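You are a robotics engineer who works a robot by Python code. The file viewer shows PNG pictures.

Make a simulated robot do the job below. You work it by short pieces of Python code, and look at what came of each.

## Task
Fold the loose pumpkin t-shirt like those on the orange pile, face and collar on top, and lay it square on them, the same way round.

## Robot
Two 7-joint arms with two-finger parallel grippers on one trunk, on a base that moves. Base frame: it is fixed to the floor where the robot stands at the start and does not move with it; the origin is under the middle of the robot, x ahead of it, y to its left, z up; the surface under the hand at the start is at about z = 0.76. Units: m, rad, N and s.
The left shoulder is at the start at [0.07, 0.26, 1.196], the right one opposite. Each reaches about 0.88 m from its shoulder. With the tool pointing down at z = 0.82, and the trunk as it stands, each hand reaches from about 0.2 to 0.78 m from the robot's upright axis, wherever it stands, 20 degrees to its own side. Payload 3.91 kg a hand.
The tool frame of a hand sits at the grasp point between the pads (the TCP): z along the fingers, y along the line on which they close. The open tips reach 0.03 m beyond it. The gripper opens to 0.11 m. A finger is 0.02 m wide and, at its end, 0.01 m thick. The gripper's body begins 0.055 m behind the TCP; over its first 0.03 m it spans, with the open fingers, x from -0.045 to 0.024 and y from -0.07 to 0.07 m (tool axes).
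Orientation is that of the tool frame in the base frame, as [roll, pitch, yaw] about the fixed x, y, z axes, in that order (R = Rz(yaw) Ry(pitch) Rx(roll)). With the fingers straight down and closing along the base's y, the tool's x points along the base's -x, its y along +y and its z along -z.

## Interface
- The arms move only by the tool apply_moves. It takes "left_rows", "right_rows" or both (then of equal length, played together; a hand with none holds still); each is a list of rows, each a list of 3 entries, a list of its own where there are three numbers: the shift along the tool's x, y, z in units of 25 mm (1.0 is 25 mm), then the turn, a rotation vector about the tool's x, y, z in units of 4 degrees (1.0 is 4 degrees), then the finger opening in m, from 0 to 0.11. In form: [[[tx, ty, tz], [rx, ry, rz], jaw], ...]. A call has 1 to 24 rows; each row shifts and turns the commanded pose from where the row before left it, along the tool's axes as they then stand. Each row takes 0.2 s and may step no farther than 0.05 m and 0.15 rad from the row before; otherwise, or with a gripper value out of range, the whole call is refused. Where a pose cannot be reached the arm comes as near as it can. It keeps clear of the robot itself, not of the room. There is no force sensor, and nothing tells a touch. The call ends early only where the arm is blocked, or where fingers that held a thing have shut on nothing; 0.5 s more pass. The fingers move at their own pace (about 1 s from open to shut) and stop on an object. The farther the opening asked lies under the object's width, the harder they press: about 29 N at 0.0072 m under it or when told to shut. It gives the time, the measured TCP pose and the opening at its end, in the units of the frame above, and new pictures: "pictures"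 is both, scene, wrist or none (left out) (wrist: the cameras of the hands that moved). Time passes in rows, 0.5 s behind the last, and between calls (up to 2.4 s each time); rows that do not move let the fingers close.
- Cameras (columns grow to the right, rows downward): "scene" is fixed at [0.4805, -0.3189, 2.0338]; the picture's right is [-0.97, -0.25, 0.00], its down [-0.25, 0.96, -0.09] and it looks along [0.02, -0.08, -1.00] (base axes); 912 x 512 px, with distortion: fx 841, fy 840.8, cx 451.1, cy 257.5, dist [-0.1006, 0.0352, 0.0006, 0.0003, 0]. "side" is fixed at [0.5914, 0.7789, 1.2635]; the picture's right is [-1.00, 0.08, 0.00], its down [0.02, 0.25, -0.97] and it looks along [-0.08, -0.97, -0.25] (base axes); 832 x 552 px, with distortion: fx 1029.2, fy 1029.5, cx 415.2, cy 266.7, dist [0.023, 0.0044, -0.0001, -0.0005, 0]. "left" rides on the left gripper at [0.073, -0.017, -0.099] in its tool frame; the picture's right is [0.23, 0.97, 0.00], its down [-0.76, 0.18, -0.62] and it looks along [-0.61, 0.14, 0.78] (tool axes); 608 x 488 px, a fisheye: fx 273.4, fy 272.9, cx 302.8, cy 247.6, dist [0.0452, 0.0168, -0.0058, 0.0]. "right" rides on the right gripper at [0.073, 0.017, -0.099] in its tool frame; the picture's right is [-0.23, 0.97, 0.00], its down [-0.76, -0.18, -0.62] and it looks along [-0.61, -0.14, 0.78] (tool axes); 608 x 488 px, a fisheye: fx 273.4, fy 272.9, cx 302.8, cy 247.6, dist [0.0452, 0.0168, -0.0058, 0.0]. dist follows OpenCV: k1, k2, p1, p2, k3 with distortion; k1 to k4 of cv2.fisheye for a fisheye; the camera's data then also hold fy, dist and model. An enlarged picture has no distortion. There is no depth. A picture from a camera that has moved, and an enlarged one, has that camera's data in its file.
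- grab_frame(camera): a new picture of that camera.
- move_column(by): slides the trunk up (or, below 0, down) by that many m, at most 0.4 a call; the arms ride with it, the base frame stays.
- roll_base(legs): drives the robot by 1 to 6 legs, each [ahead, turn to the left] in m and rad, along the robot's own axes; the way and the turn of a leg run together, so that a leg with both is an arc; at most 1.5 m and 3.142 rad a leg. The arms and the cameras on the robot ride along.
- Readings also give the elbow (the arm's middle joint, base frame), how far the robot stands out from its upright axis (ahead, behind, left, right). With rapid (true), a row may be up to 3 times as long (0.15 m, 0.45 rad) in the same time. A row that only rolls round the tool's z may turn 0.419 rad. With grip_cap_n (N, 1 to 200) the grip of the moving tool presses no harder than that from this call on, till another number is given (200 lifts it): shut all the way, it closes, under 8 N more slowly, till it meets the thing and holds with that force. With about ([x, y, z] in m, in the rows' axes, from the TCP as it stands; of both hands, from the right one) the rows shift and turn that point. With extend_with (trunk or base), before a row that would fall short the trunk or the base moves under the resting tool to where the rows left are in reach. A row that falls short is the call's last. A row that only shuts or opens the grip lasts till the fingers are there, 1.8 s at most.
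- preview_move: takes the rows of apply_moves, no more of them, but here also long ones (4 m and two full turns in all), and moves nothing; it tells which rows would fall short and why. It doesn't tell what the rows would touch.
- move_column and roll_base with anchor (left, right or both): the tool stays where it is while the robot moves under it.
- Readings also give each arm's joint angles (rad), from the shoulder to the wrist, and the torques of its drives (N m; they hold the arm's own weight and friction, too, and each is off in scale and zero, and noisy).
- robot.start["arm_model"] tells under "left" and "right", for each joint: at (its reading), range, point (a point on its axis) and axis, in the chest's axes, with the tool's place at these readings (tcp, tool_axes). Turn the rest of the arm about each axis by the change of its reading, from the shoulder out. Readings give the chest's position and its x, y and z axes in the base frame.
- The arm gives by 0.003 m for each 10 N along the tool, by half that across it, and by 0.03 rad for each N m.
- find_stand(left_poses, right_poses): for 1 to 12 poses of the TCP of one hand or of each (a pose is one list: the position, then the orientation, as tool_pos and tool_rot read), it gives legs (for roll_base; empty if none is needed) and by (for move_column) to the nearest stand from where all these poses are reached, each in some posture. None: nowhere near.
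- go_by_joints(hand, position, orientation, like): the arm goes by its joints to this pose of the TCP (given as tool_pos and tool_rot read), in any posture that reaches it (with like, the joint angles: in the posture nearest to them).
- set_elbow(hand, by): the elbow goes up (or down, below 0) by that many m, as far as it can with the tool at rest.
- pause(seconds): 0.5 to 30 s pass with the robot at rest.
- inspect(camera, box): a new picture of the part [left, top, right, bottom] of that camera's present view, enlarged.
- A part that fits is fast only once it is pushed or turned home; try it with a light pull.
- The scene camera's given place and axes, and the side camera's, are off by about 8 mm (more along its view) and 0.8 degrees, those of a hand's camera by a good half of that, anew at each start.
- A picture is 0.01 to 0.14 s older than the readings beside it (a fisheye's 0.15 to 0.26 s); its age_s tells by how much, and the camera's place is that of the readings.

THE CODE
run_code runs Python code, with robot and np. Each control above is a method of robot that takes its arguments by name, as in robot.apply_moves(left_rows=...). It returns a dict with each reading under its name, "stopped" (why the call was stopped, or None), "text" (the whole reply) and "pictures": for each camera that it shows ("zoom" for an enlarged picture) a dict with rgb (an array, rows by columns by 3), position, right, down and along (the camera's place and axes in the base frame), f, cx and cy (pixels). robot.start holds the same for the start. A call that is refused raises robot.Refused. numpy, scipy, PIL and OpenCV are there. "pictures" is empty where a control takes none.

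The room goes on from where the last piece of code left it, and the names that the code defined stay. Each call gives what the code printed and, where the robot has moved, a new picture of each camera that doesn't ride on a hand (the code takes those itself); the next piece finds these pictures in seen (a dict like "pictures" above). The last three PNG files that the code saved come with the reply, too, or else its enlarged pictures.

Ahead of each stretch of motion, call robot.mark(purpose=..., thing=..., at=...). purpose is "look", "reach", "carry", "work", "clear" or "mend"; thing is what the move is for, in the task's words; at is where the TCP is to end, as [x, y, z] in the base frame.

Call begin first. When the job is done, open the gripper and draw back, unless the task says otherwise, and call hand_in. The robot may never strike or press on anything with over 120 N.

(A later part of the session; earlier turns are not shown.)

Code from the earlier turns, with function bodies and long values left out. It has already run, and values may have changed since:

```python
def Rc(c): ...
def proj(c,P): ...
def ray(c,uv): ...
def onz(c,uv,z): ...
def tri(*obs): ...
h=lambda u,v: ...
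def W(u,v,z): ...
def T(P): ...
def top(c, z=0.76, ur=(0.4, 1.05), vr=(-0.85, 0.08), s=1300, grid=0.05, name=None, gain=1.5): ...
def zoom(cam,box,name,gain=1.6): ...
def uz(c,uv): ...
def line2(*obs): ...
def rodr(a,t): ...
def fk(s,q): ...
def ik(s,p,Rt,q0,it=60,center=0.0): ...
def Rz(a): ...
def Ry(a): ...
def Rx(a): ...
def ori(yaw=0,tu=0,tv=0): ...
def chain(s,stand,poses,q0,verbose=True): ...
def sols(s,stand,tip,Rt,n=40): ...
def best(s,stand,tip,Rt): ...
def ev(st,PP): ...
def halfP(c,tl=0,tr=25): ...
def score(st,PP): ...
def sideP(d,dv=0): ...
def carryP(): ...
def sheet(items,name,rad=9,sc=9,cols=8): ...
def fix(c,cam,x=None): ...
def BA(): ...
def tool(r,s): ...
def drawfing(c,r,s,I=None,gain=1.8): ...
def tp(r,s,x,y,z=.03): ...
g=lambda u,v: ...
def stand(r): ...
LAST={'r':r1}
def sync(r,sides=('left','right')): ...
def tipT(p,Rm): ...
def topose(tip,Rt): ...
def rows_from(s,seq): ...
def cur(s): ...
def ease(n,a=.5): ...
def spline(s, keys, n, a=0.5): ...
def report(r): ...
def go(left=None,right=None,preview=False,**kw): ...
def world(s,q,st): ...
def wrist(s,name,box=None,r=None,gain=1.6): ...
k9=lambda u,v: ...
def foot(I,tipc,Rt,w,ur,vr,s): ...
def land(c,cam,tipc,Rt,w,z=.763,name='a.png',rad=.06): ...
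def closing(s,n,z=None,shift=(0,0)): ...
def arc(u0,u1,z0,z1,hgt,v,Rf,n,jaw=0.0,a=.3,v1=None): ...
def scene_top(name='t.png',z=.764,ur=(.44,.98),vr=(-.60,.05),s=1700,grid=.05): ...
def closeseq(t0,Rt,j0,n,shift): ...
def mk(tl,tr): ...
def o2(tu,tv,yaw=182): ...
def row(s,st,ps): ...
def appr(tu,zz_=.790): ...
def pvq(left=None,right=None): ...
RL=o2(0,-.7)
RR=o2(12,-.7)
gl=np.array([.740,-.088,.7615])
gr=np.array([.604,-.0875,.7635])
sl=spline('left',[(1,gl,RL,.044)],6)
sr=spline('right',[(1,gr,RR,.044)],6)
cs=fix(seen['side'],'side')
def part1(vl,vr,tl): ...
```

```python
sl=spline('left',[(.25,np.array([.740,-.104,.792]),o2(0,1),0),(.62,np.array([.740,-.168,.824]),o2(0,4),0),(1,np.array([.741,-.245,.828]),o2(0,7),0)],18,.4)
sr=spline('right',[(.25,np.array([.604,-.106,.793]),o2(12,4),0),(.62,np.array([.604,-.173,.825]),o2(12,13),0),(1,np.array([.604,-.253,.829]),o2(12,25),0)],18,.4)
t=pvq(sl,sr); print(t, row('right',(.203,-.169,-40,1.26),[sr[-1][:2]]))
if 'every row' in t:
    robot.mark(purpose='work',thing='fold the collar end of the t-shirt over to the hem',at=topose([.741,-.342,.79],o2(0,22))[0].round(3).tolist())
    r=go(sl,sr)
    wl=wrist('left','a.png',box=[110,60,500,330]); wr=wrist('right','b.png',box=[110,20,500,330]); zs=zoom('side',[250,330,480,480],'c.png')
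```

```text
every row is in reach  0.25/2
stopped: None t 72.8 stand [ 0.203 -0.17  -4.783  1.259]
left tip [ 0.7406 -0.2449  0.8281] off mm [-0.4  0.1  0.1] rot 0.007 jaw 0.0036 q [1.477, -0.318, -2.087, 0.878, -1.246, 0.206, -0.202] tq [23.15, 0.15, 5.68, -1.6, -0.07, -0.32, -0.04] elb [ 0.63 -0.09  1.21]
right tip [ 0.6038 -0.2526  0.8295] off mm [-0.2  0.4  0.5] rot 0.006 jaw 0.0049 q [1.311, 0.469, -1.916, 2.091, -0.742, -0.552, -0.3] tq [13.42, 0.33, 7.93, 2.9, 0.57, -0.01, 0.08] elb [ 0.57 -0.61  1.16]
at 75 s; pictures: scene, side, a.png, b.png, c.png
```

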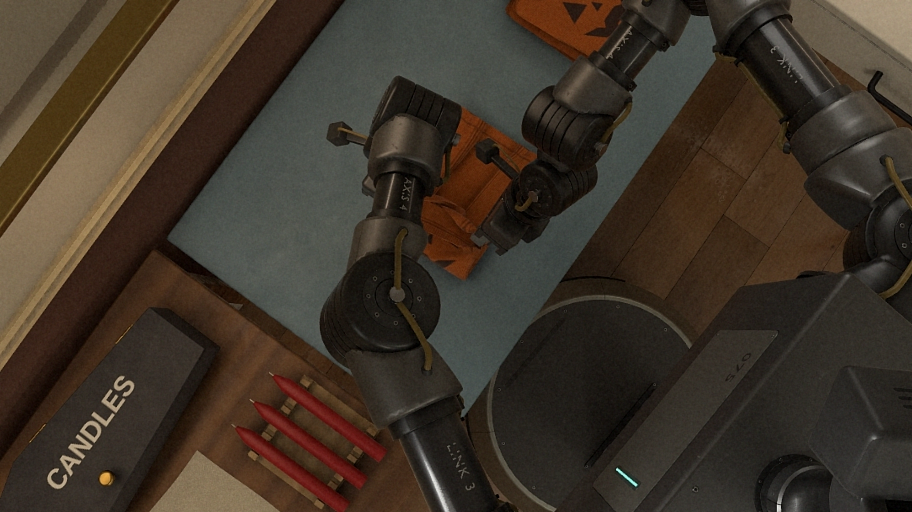

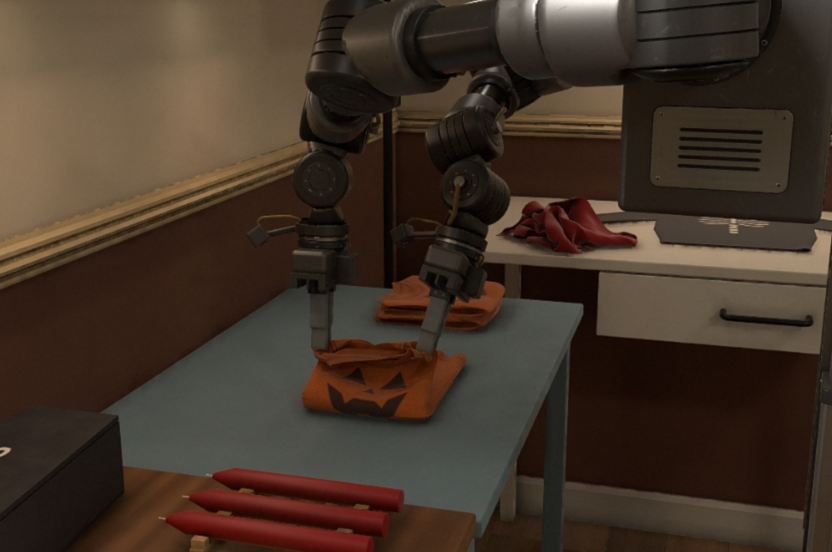

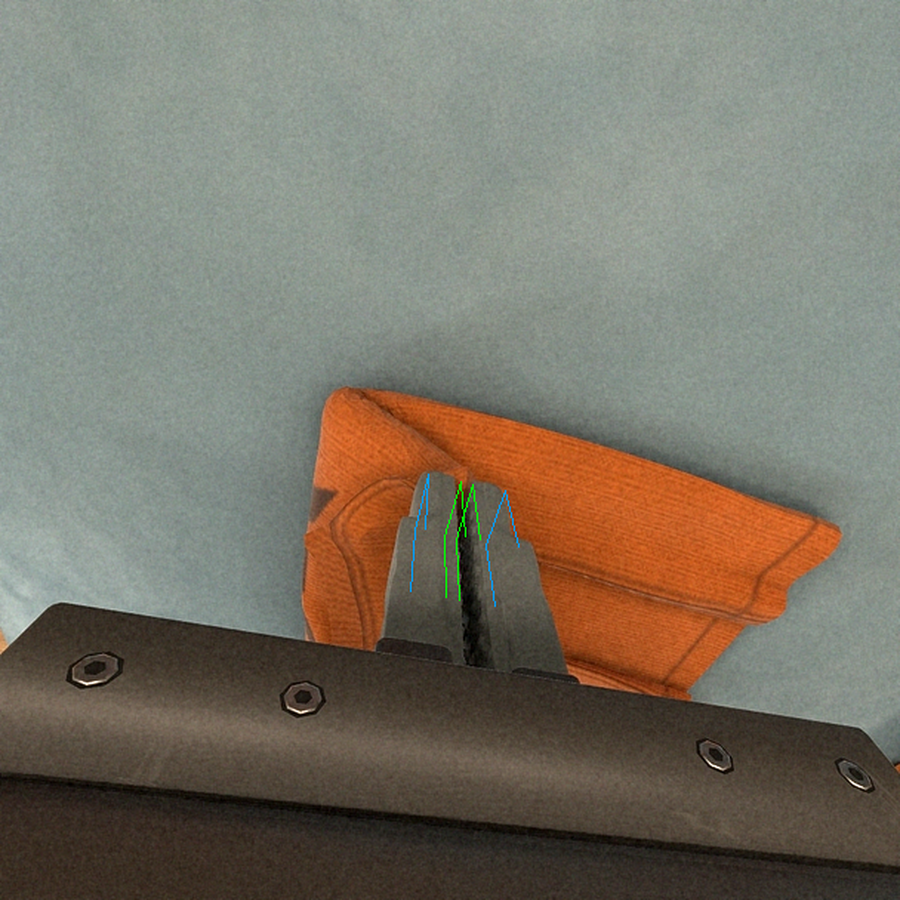

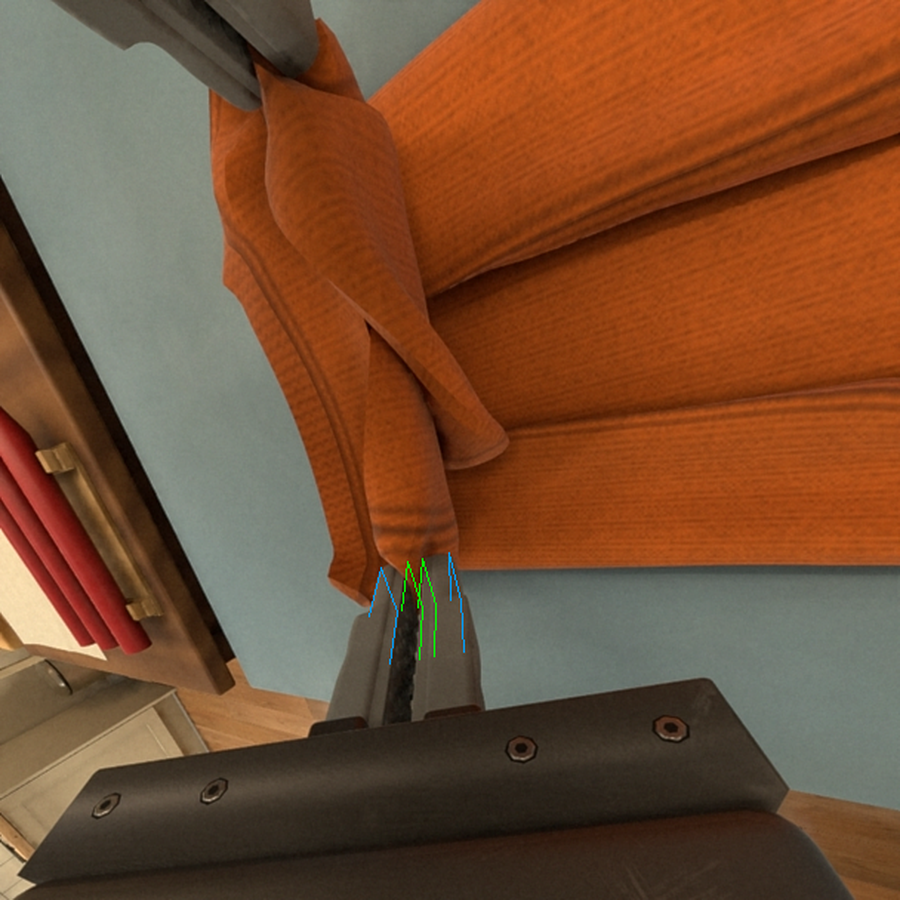

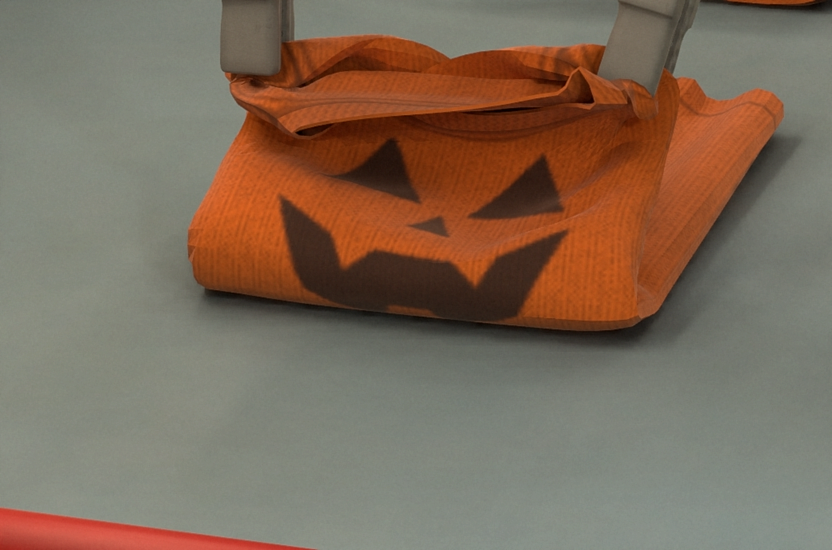

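```python
r=robot.roll_base(legs=[[0,float(np.radians(-34))]],anchor='both'); LAST['r']=r; report(r); print(r['text'][:200])
def part2(tl,tr,vl=-.342,vr=-.355):
    sl=spline('left',[(.55,np.array([.741,-.305,.815]),o2(0,7+(tl-7)*.6),0),(1,np.array([.741,vl,.790]),o2(0,tl),0)],11,.5)
    sr=spline('right',[(.55,np.array([.604,-.316,.816]),o2(12,25+(tr-25)*.6),0),(1,np.array([.604,vr,.792]),o2(12,tr),0)],11,.5)
    return sl,sr
for tl,tr in ((20,40),(25,42),(30,42),(35,42)): print(tl,pvq(*part2(tl,tr)))
```

```text
stopped: None t 83.6 stand [  0.203  -0.169 -39.046   1.261]
left tip [ 0.7418 -0.2422  0.828 ] off mm [0.8 2.8 0. ] rot 0.005 jaw 0.0036 q [1.506, 0.578, -2.0, 1.77, -1.236, -0.103, 0.33] tq [20.65, 1.21, 7.25, 0.58, -0.23, -0.16, -0.12] elb [ 0.79 -0.07  1.23]
right tip [ 0.6045 -0.2507  0.8295] off mm [0.5 2.3 0.5] rot 0.004 jaw 0.0049 q [1.319, -0.168, -1.881, 1.532, -0.81, -0.161, -0.63] tq [13.89, -2.48, 9.15, 1.66, 0.61, 0.17, 0.07] elb [ 0.43 -0.57  1.16]
t: 83.6
left_tool_pos: [0.6047, -0.4953, 0.8578]
left_tool_rot: [-3.023, 0.002, -0.328]
left_grip_width: 0.0036
left_joint angles: [1.506, 0.578, -2.0, 1.77, -1.236, -0.103, 0.33]
left_joint torques: 
20 every row is in reach
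25 every row is in reach
30 every row is in reach
35 left hand would fall short: row 11 (row 11: joint 3, 5 at its end (1 is at the shoulder); short by 0.006 m and 0.017 rad; another posture of the arm reaches the last pose; with extend_with the robot looks for a place from which the rows are in reach)
at 84 s; pictures: scene, side
```

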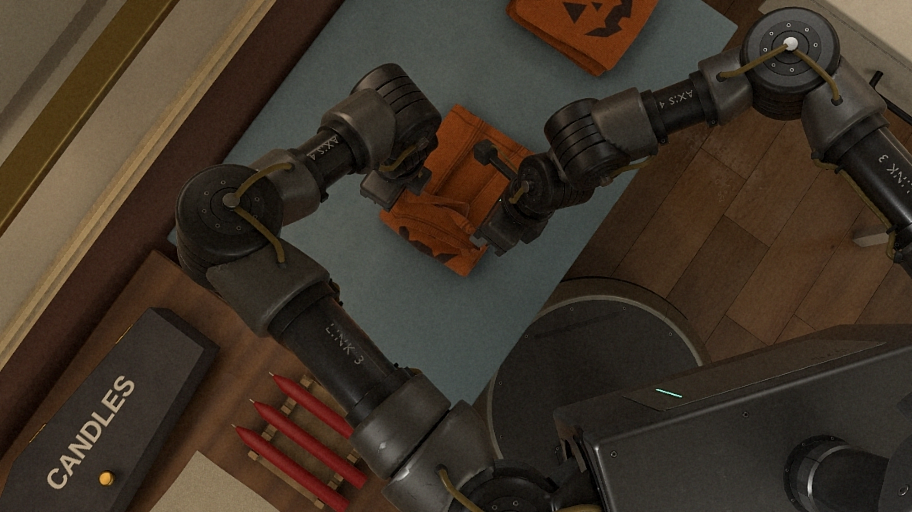

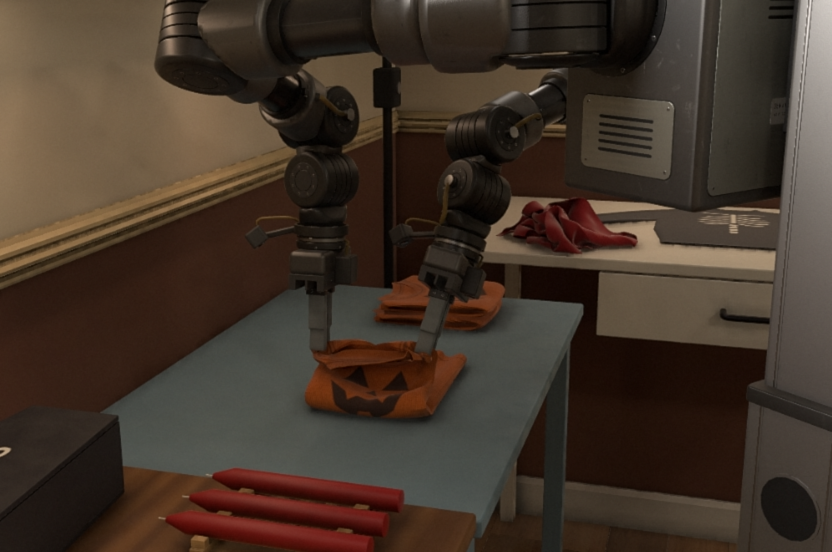

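```python
sync(r)
sl,sr=part2(30,42)
t=pvq(sl,sr); print(t)
if 'every row' in t:
    r=go(sl,sr)
    wl=wrist('left','a.png',box=[110,60,500,330]); wr=wrist('right','b.png',box=[110,20,500,330]); zs=zoom('side',[280,320,490,450],'c.png')
```

```text
every row is in reach
stopped: None t 86.4 stand [  0.203  -0.169 -39.046   1.261]
left tip [ 0.741  -0.3422  0.7898] off mm [-0.  -0.2 -0.2] rot 0.007 jaw 0.0034 q [1.377, -0.173, -2.463, 0.681, -1.4, 0.539, -0.021] tq [24.93, 0.03, 2.55, -2.93, -0.9, -0.31, -0.06] elb [ 0.65 -0.3   1.17]
right tip [ 0.6036 -0.3557  0.7916] off mm [-0.4 -0.7 -0.4] rot 0.003 jaw 0.0049 q [1.203, 0.122, -1.883, 1.358, -0.595, 0.246, -0.981] tq [15.49, -1.88, 8.99, 2.01, 0.59, 0.37, 0.06] elb [ 0.36 -0.65  1.12]
at 87 s; pictures: scene, side, a.png, b.png, c.png
```

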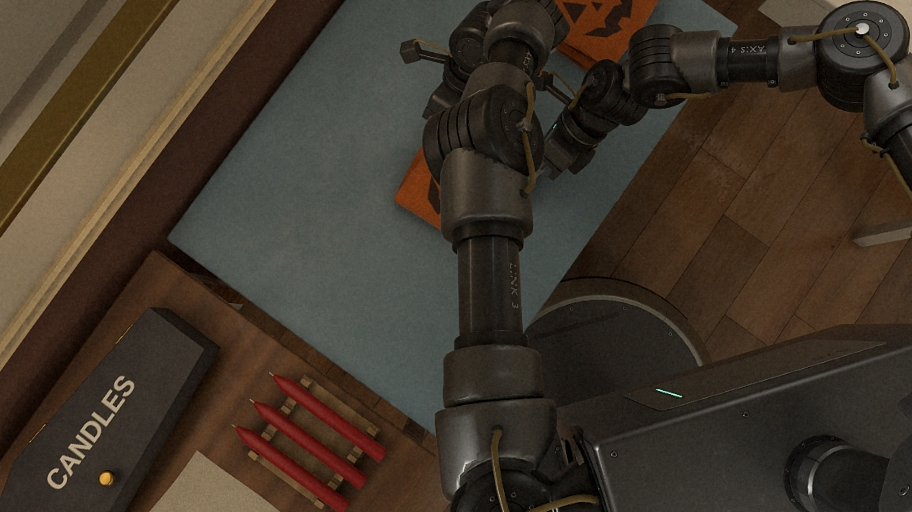

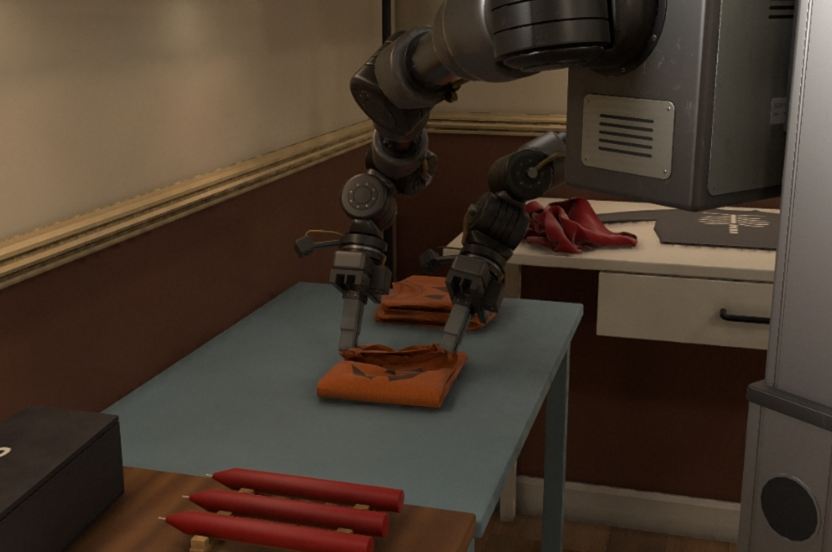

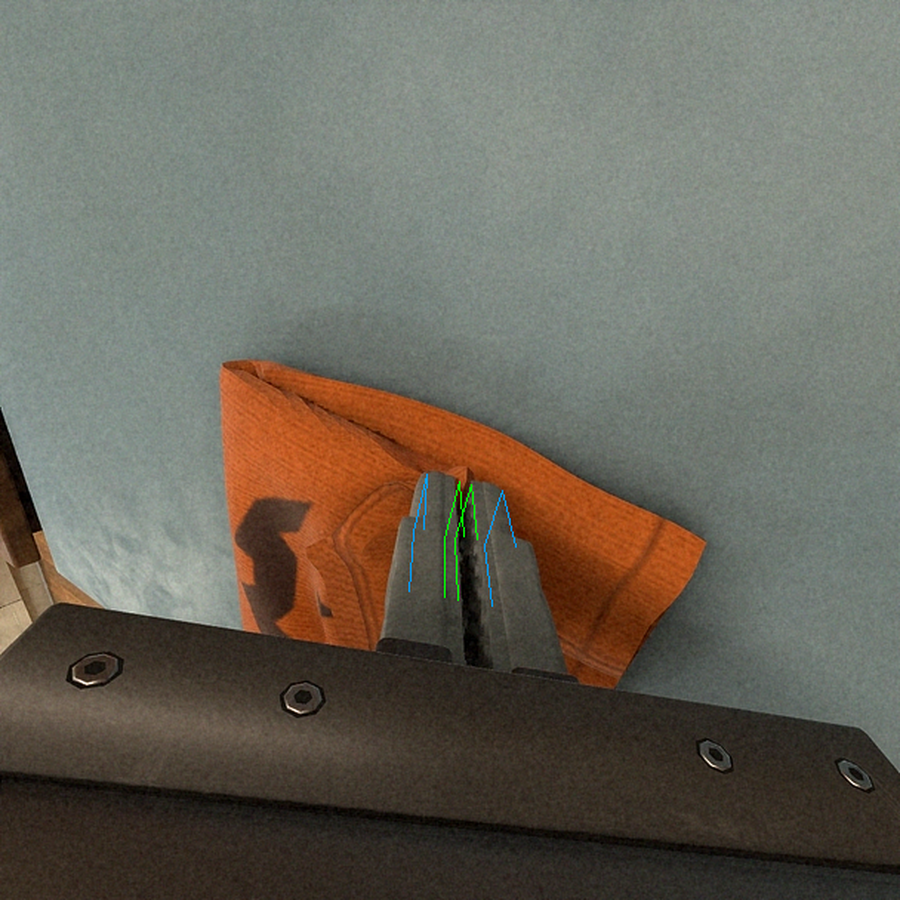

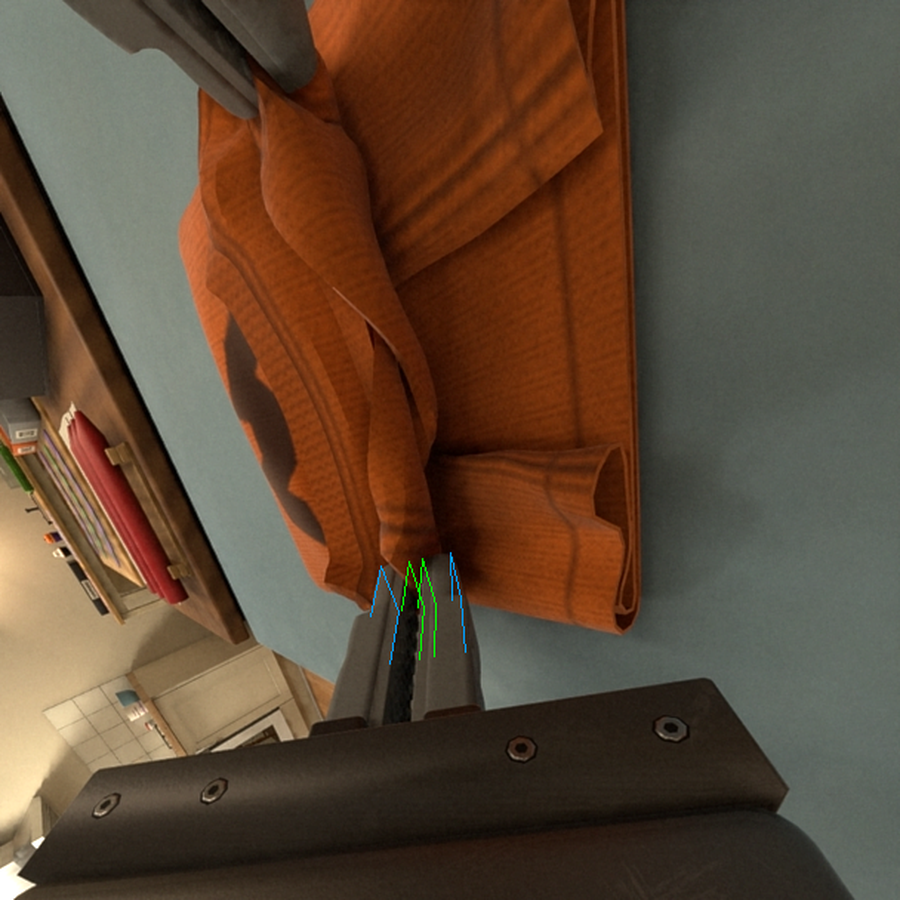

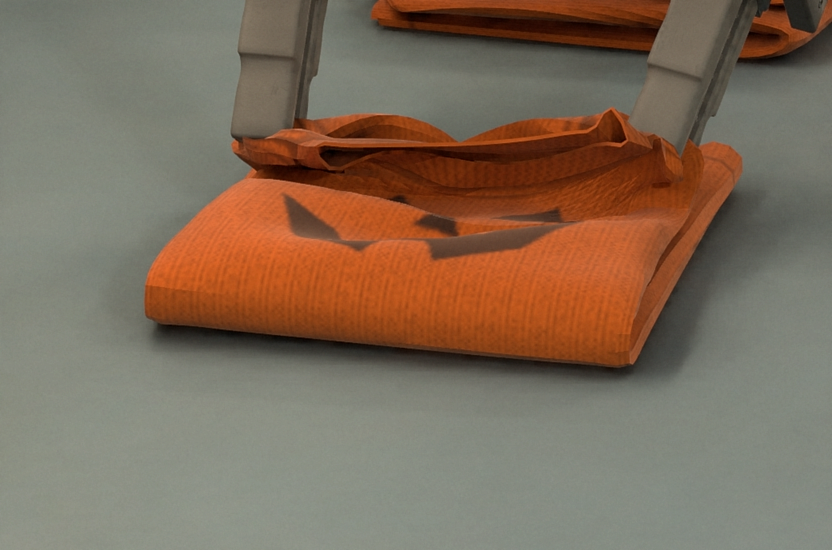

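```python
top(fix(wl,'left'),z=.768,ur=(.62,.80),vr=(-.18,-.46),s=3500,grid=.01,name='a.png'); top(fix(wr,'right'),z=.768,ur=(.56,.80),vr=(-.18,-.46),s=3500,grid=.01,name='b.png'); S=scene_top('c.png',z=.77,ur=(.55,.8),vr=(-.15,-.46),s=3000,grid=.01)
print(T(onz(fix(zs,'side'),(147,300),.768)),T(onz(fix(zs,'side'),(634,345),.768)))
```

```text
Traceback (most recent call last):
  File "code50", line 2, in <module>
    top(fix(wl,'left'),z=.768,ur=(.62,.80),vr=(-.18,-.46),s=3500,grid=.01,name='a.png'); top(fix(wr,'right'),z=.768,ur=(.56,.80),vr=(-.18,-.46),s=3500,grid=.01,name='b.png'); S=scene_top('c.png',z=.77,ur=(.55,.8),vr=(-.15,-.46),s=3000,grid=.01)
    ~~~^^^^^^^^^^^^^^^^^^^^^^^^^^^^^^^^^^^^^^^^^^^^^^^^^^^^^^^^^^^^^^^^^^^^^^^^^^^^^^^^
  File "code4", line 14, in top
    im=cv2.remap(c['rgb'],uv[...,0],uv[...,1],cv2.INTER_CUBIC)
cv2.error: OpenCV(4.12.0) /io/opencv/modules/imgproc/src/imgwarp.cpp:1703: error: (-215:Assertion failed) !_map1.empty() in function 'remap'
at 87 s; pictures: none, as the robot has not moved
```

```python
top(fix(wl,'left'),z=.768,ur=(.62,.80),vr=(-.46,-.18),s=3500,grid=.01,name='a.png'); top(fix(wr,'right'),z=.768,ur=(.56,.80),vr=(-.46,-.18),s=3500,grid=.01,name='b.png'); S=scene_top('c.png',z=.77,ur=(.55,.8),vr=(-.46,-.15),s=3000,grid=.01)
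print(T(onz(fix(zs,'side'),(147,300),.768)),T(onz(fix(zs,'side'),(634,345),.768)))
```

```text
[ 0.74611919 -0.24033587  0.768     ] [ 0.58083194 -0.24684027  0.768     ]
at 87 s; pictures: a.png, b.png, c.png
```

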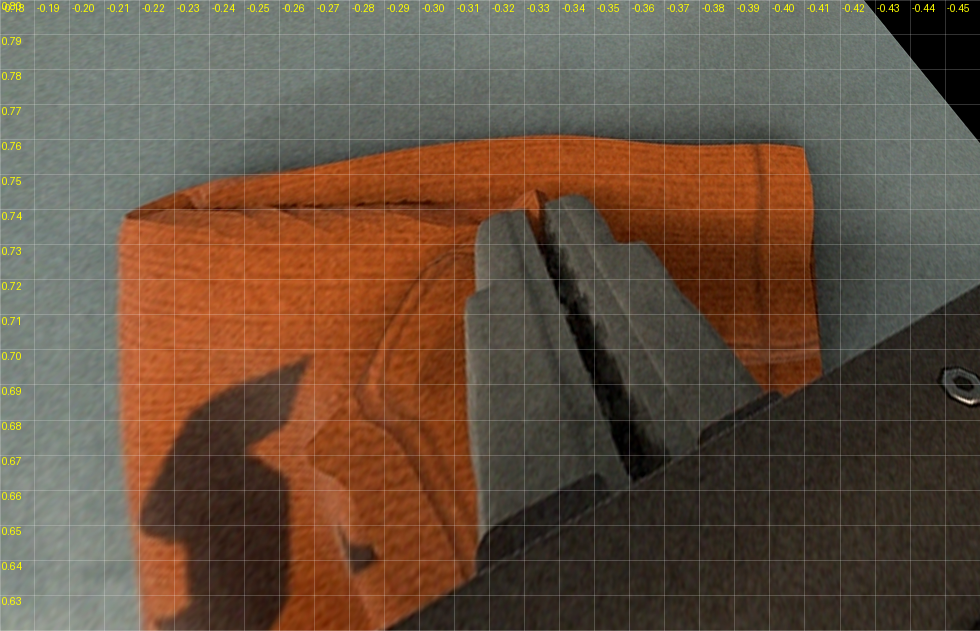

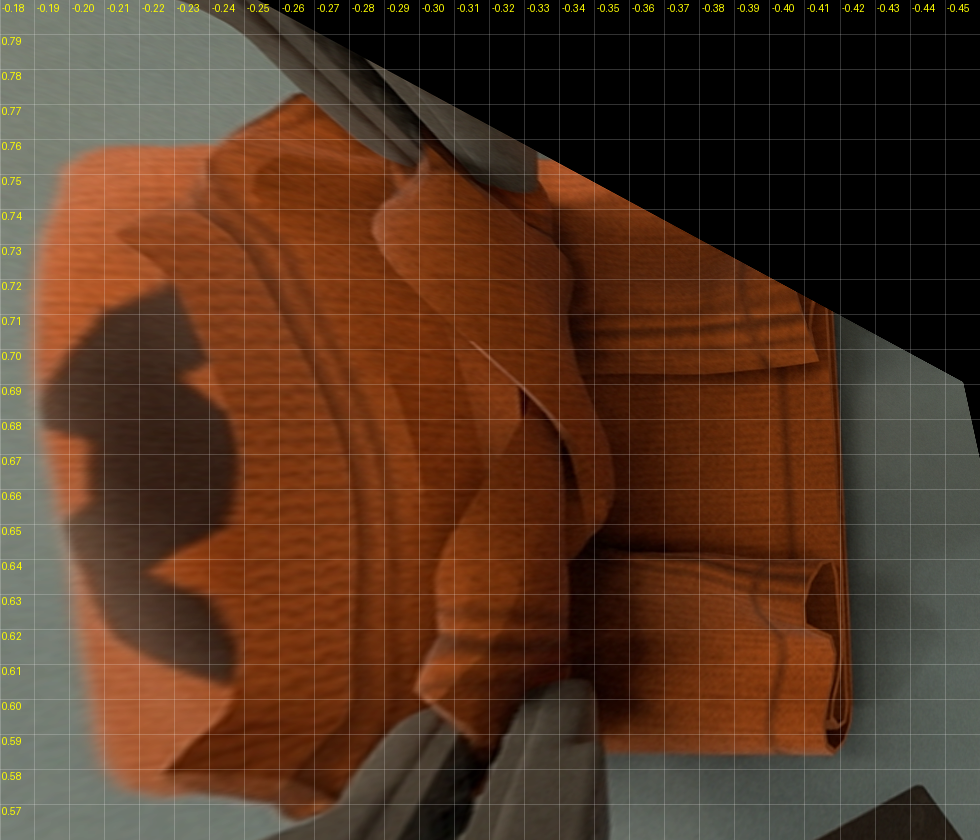

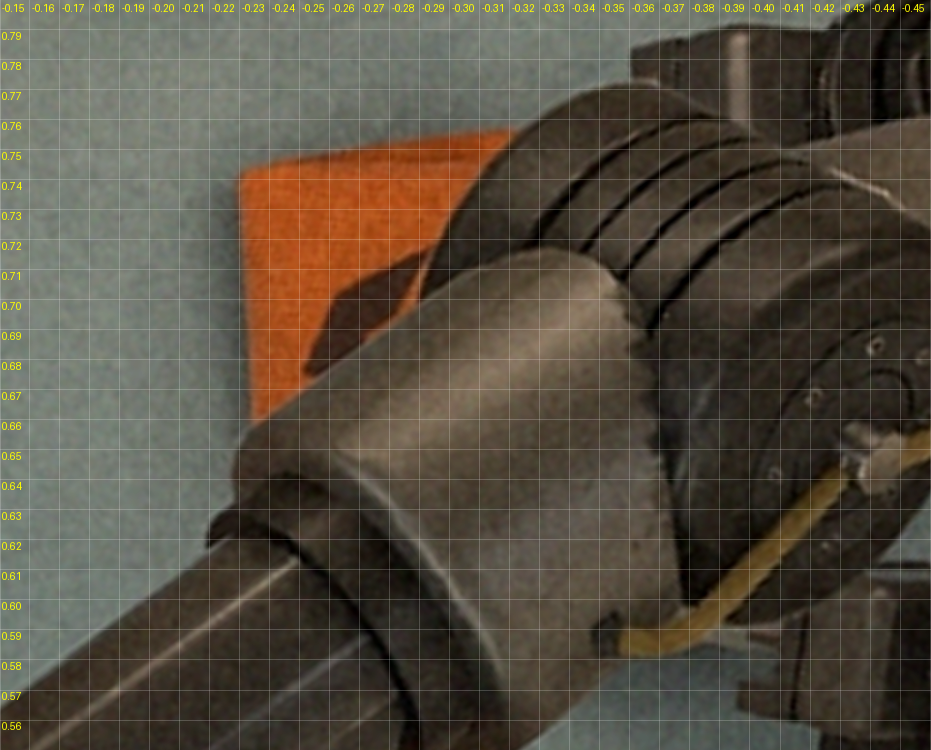

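```python
robot.mark(purpose='work',thing='let go of the shoulders and stroke the collar end flat',at=topose([.742,-.43,.785],o2(0,3))[0].round(3).tolist())
sl=spline('left',[(1,np.array([.741,-.351,.788]),o2(0,20),.022)],5,0); sr=spline('right',[(1,np.array([.604,-.363,.789]),o2(12,28),.022)],5,0)
r=go(sl,sr)
wl=wrist('left','a.png',box=[170,90,440,300]); wr=wrist('right','b.png',box=[110,20,500,330]); zs=zoom('side',[300,320,490,440],'c.png')
```

```text
stopped: None t 88.0 stand [  0.203  -0.169 -39.046   1.261]
left tip [ 0.7408 -0.351   0.7884] off mm [-0.2 -0.   0.4] rot 0.001 jaw 0.0216 q [1.447, 0.024, -2.231, 1.016, -1.283, 0.286, 0.155] tq [24.31, 0.19, 4.88, -1.43, -0.71, -0.06, -0.05] elb [ 0.7  -0.26  1.2 ]
right tip [ 0.6045 -0.3631  0.7886] off mm [ 0.5 -0.1 -0.4] rot 0.003 jaw 0.0224 q [1.281, 0.056, -1.929, 1.447, -0.7, 0.009, -0.892] tq [15.43, -1.09, 9.07, 1.53, 0.6, 0.1, 0.05] elb [ 0.38 -0.63  1.14]
at 88 s; pictures: scene, side, a.png, b.png, c.png
```

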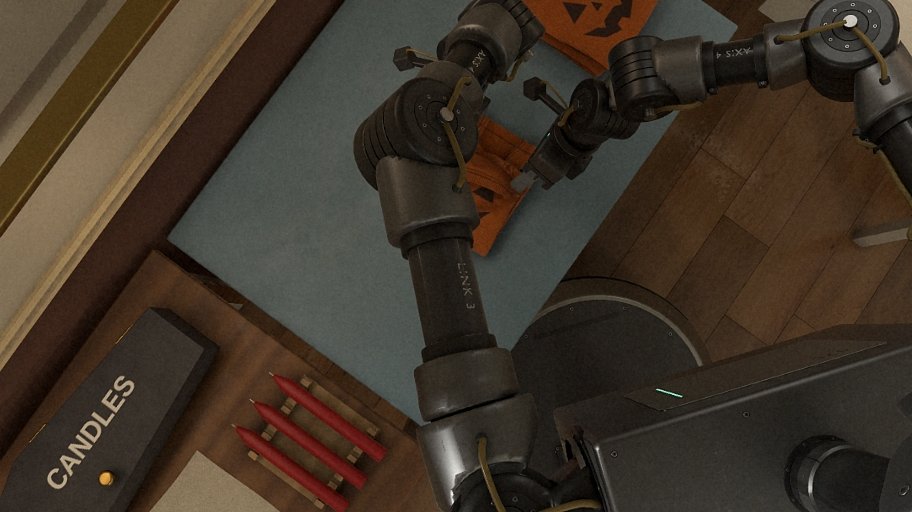

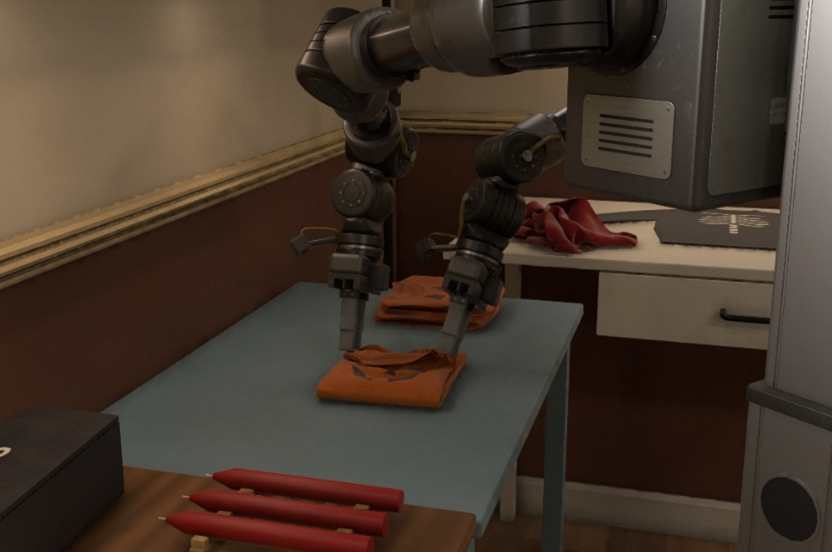

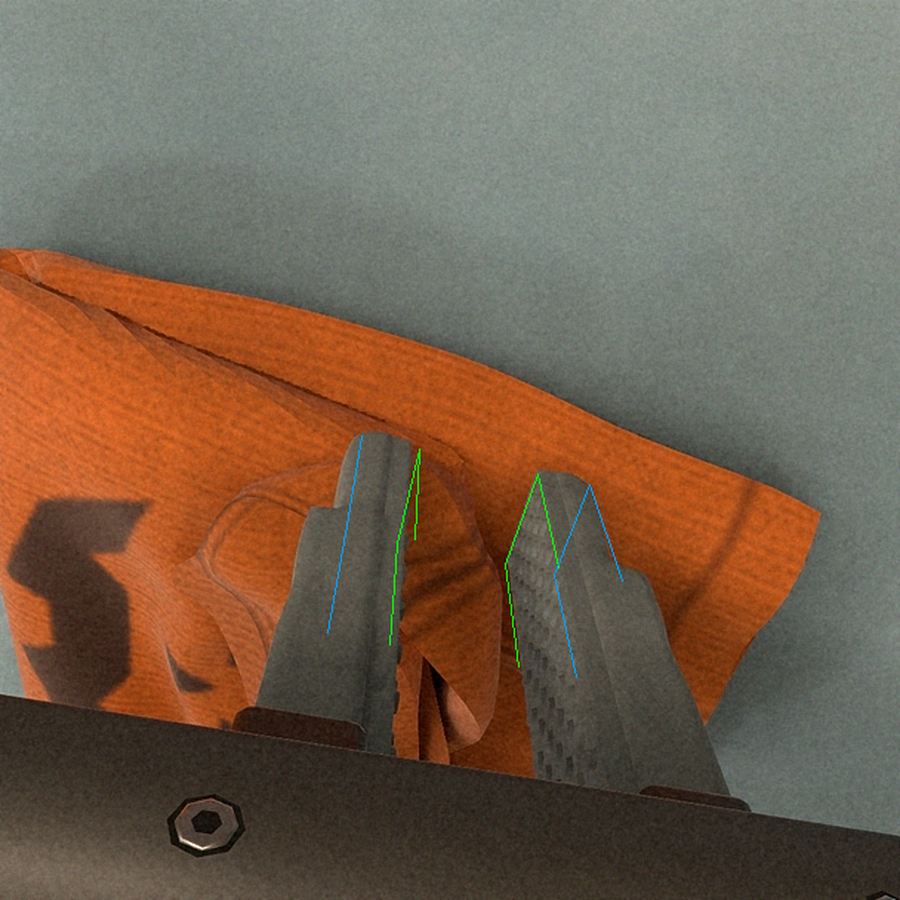

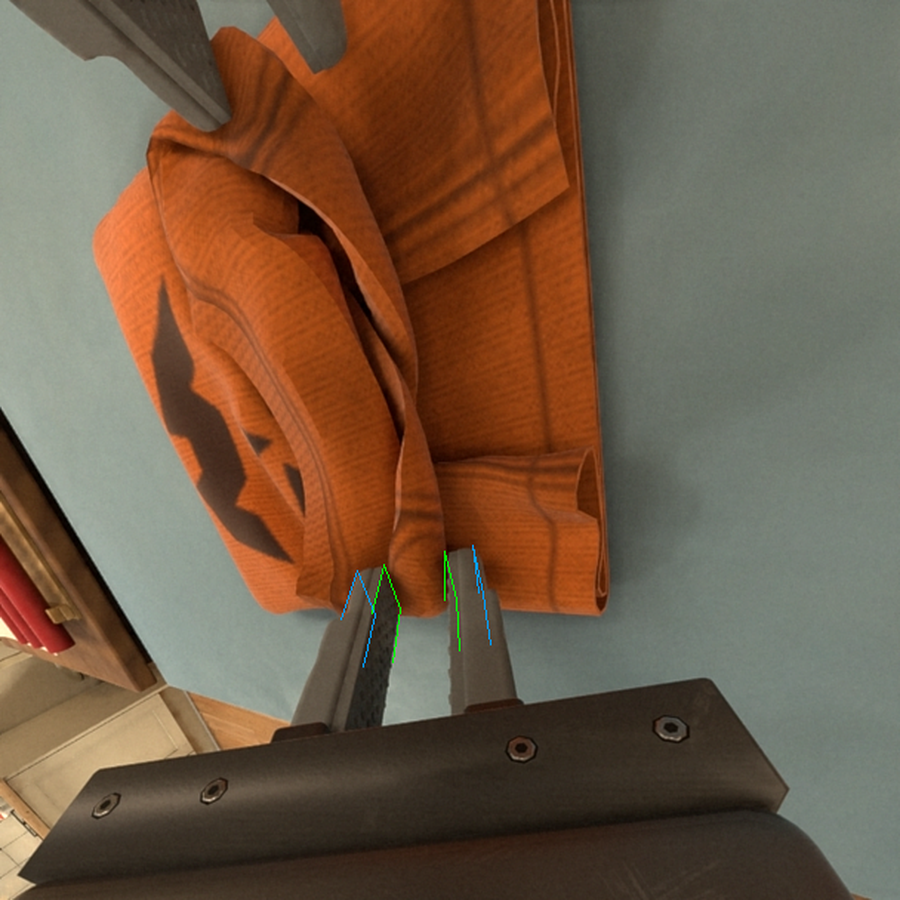

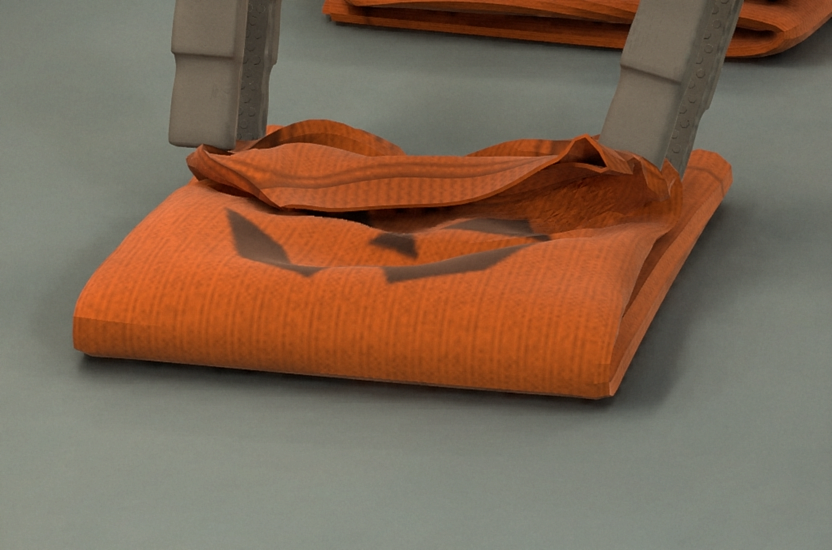

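```python
FL,FR,FS=fix(wl,'left'),fix(wr,'right'),fix(zs,'side')
for k,o in {'far tip':[(FS,(275,210)),(FL,k9(190,565)),(FR,k9(190,300))],'far corner':[(FS,(190,158)),(FR,k9(150,150))],'near tip':[(FS,(585,137)),(FR,k9(298,593))],'mouth far':[(FS,(226,207)),(FL,k9(148,501)),(FR,k9(163,273))],'mouth near':[(FS,(540,245)),(FR,k9(294,563))]}.items():
    P,res=tri(*o); print(k,T(P).round(4),res)
top(FL,z=.785,ur=(.64,.79),vr=(-.43,-.24),s=4500,grid=.01,name='a.png'); top(FR,z=.787,ur=(.56,.78),vr=(-.43,-.24),s=4000,grid=.01,name='b.png')
```

```text
far tip [ 0.7035 -0.297   0.7903] [0.0021 0.0008 0.0023]
far corner [ 0.7345 -0.3117  0.7972] [0.0007 0.0007]
near tip [ 0.6101 -0.3243  0.8123] [0.0005 0.0005]
mouth far [ 0.7151 -0.2875  0.7916] [0.0006 0.0009 0.0009]
mouth near [ 0.6142 -0.2943  0.7874] [0.0021 0.0021]
at 88 s; pictures: a.png, b.png
```

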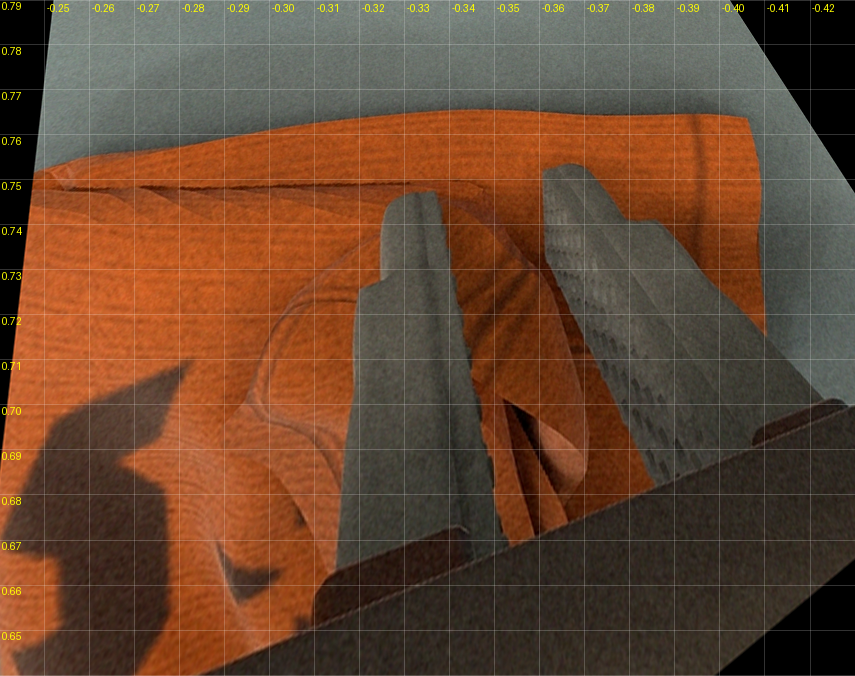

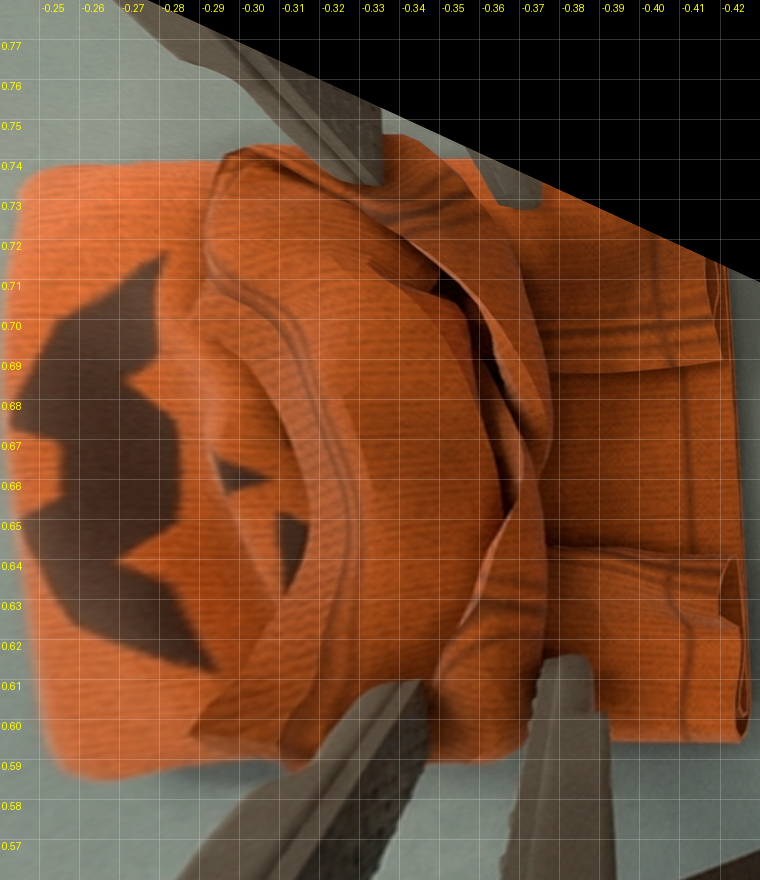

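```python
sl=spline('left',[(.2,np.array([.733,-.351,.801]),o2(0,10),.040),(.3,np.array([.724,-.350,.799]),o2(0,2),.056),(.42,np.array([.723,-.352,.788]),o2(0,-4),.056),(.75,np.array([.724,-.405,.784]),o2(0,-6),.056),(1,np.array([.725,-.446,.783]),o2(0,-6),.056)],22,0)
sr=spline('right',[(.3,np.array([.606,-.368,.790]),o2(12,8),.040),(.42,np.array([.607,-.370,.788]),o2(12,0),.040),(.75,np.array([.607,-.414,.785]),o2(12,-6),.040),(1,np.array([.607,-.448,.784]),o2(12,-6),.040)],22,0)
t=pvq(sl,sr); print(t)
if 'every row' in t:
    r=go(sl,sr)
    wl=wrist('left','a.png',box=[110,60,500,330]); wr=wrist('right','b.png',box=[110,20,500,330]); zs=zoom('side',[300,310,490,435],'c.png')
```

```text
every row is in reach
stopped: None t 92.9 stand [  0.203  -0.17  -39.046   1.262]
left tip [ 0.7241 -0.4468  0.7839] off mm [-0.9 -0.8  0.9] rot 0.006 jaw 0.0564 q [1.431, 0.173, -2.051, 1.248, -0.951, -0.009, 0.258] tq [24.57, 0.39, 7.19, -0.41, 0.16, -0.13, -0.04] elb [ 0.73 -0.21  1.2 ]
right tip [ 0.6065 -0.4488  0.7838] off mm [-0.5 -0.8 -0.2] rot 0.004 jaw 0.0382 q [1.417, -0.124, -2.082, 1.461, -1.011, -0.325, -0.707] tq [15.51, -0.78, 7.88, 0.44, 0.13, -0.09, -0.02] elb [ 0.43 -0.59  1.19]
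at 93 s; pictures: scene, side, a.png, b.png, c.png
```

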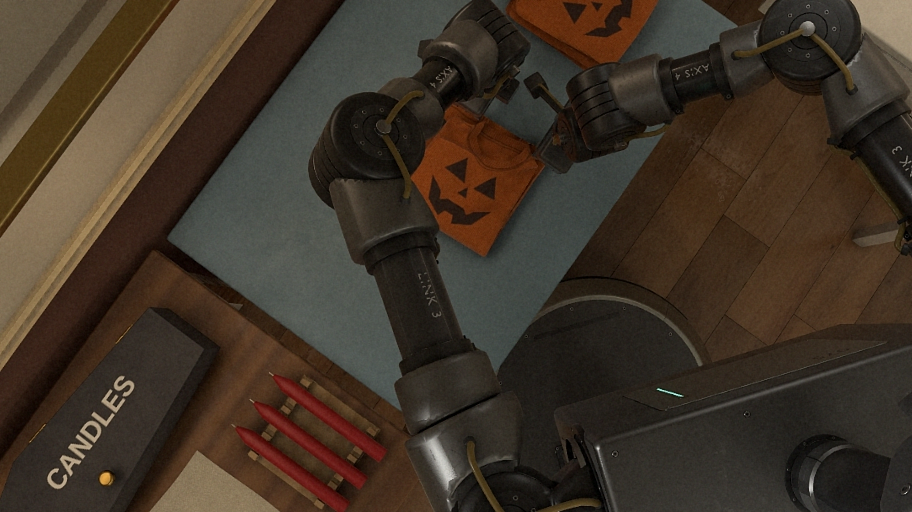

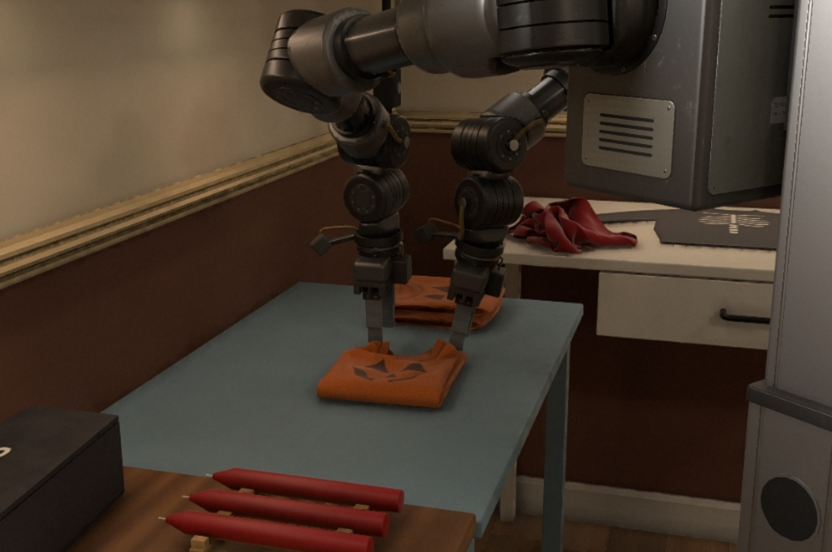

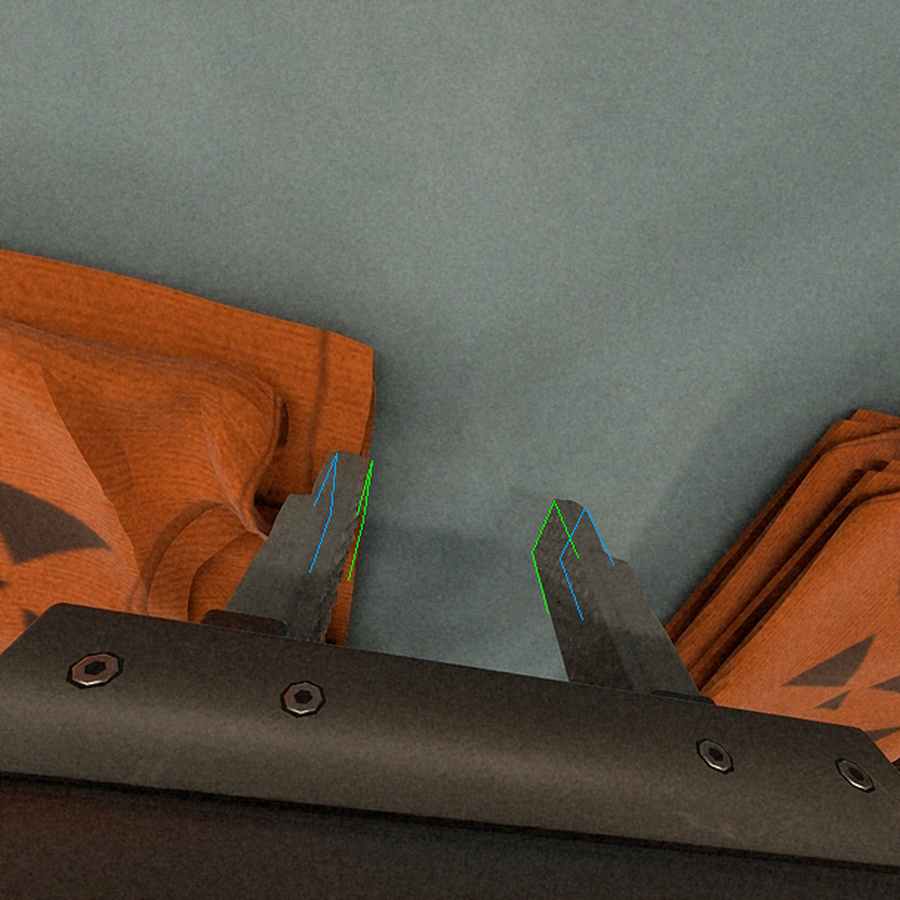

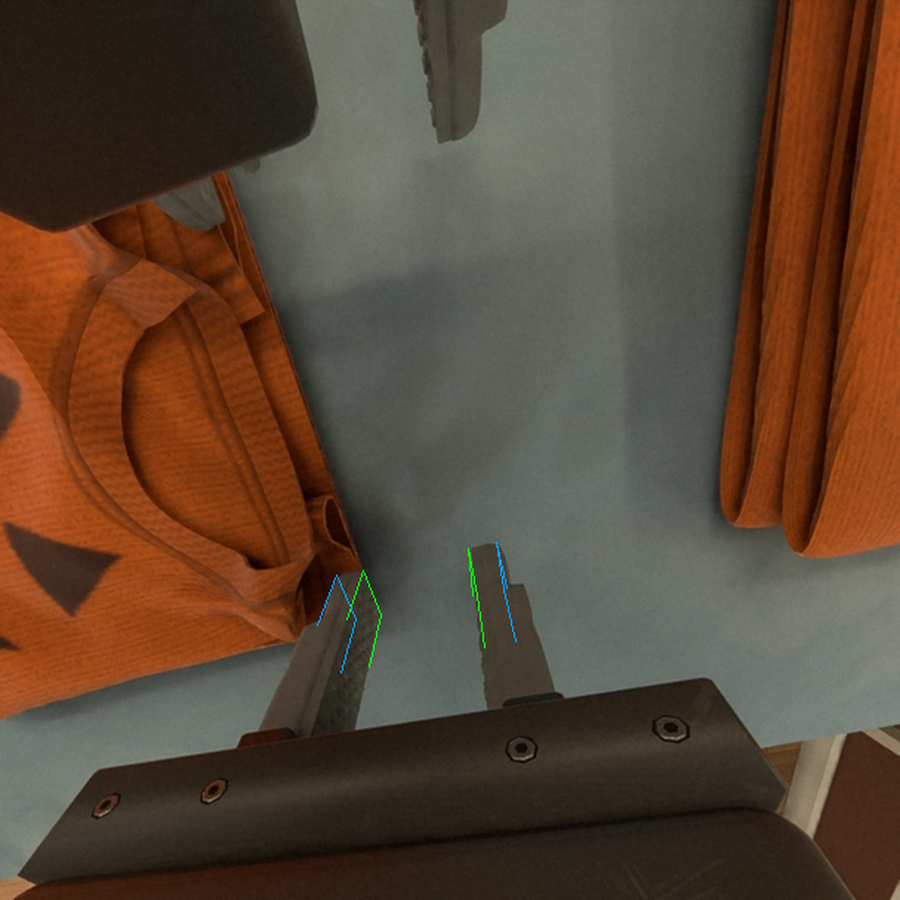

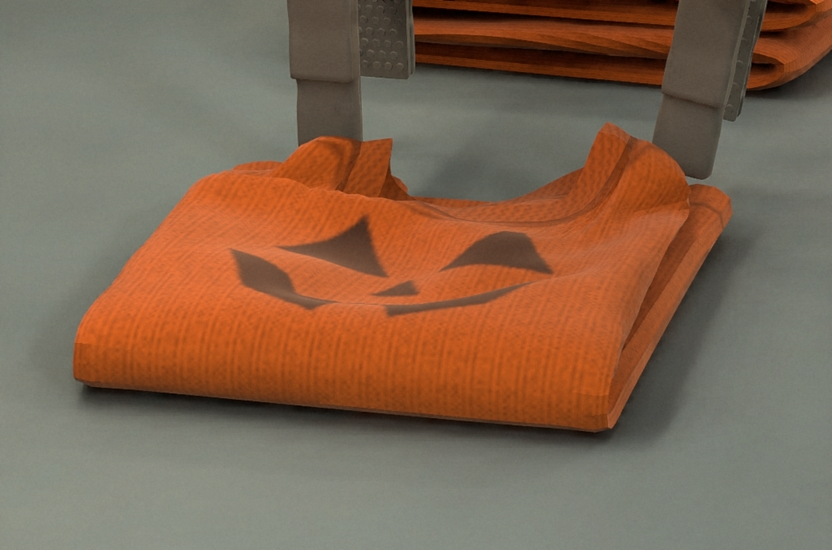

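```python
zS=robot.inspect(camera='scene',box=[385,85,575,270])['pictures']['zoom']
top(fix(zS,'scene'),z=.78,ur=(.56,.78),vr=(-.46,-.21),s=4000,grid=.01,name='a.png',gain=1.8)
FL,FR,FS=fix(wl,'left'),fix(wr,'right'),fix(zs,'side')
top(FL,z=.778,ur=(.66,.79),vr=(-.46,-.28),s=5000,grid=.01,name='b.png'); top(FR,z=.778,ur=(.56,.78),vr=(-.46,-.26),s=4000,grid=.01,name='c.png')
for k,o in {'far tip':[(FS,(390,139)),(FR,k9(197,291))],'near tip':[(FS,(610,124)),(FR,k9(305,566))],'eye near':[(FS,(553,273)),(FR,k9(72,615))]}.items():
    P,res=tri(*o); print(k,T(P).round(4),res)
```

```text
far tip [ 0.6992 -0.4072  0.7866] [0.0007 0.0007]
near tip [ 0.6252 -0.4137  0.797 ] [0.0011 0.0011]
eye near [ 0.6193 -0.3186  0.7798] [0.0001 0.0001]
at 93 s; pictures: a.png, b.png, c.png
```

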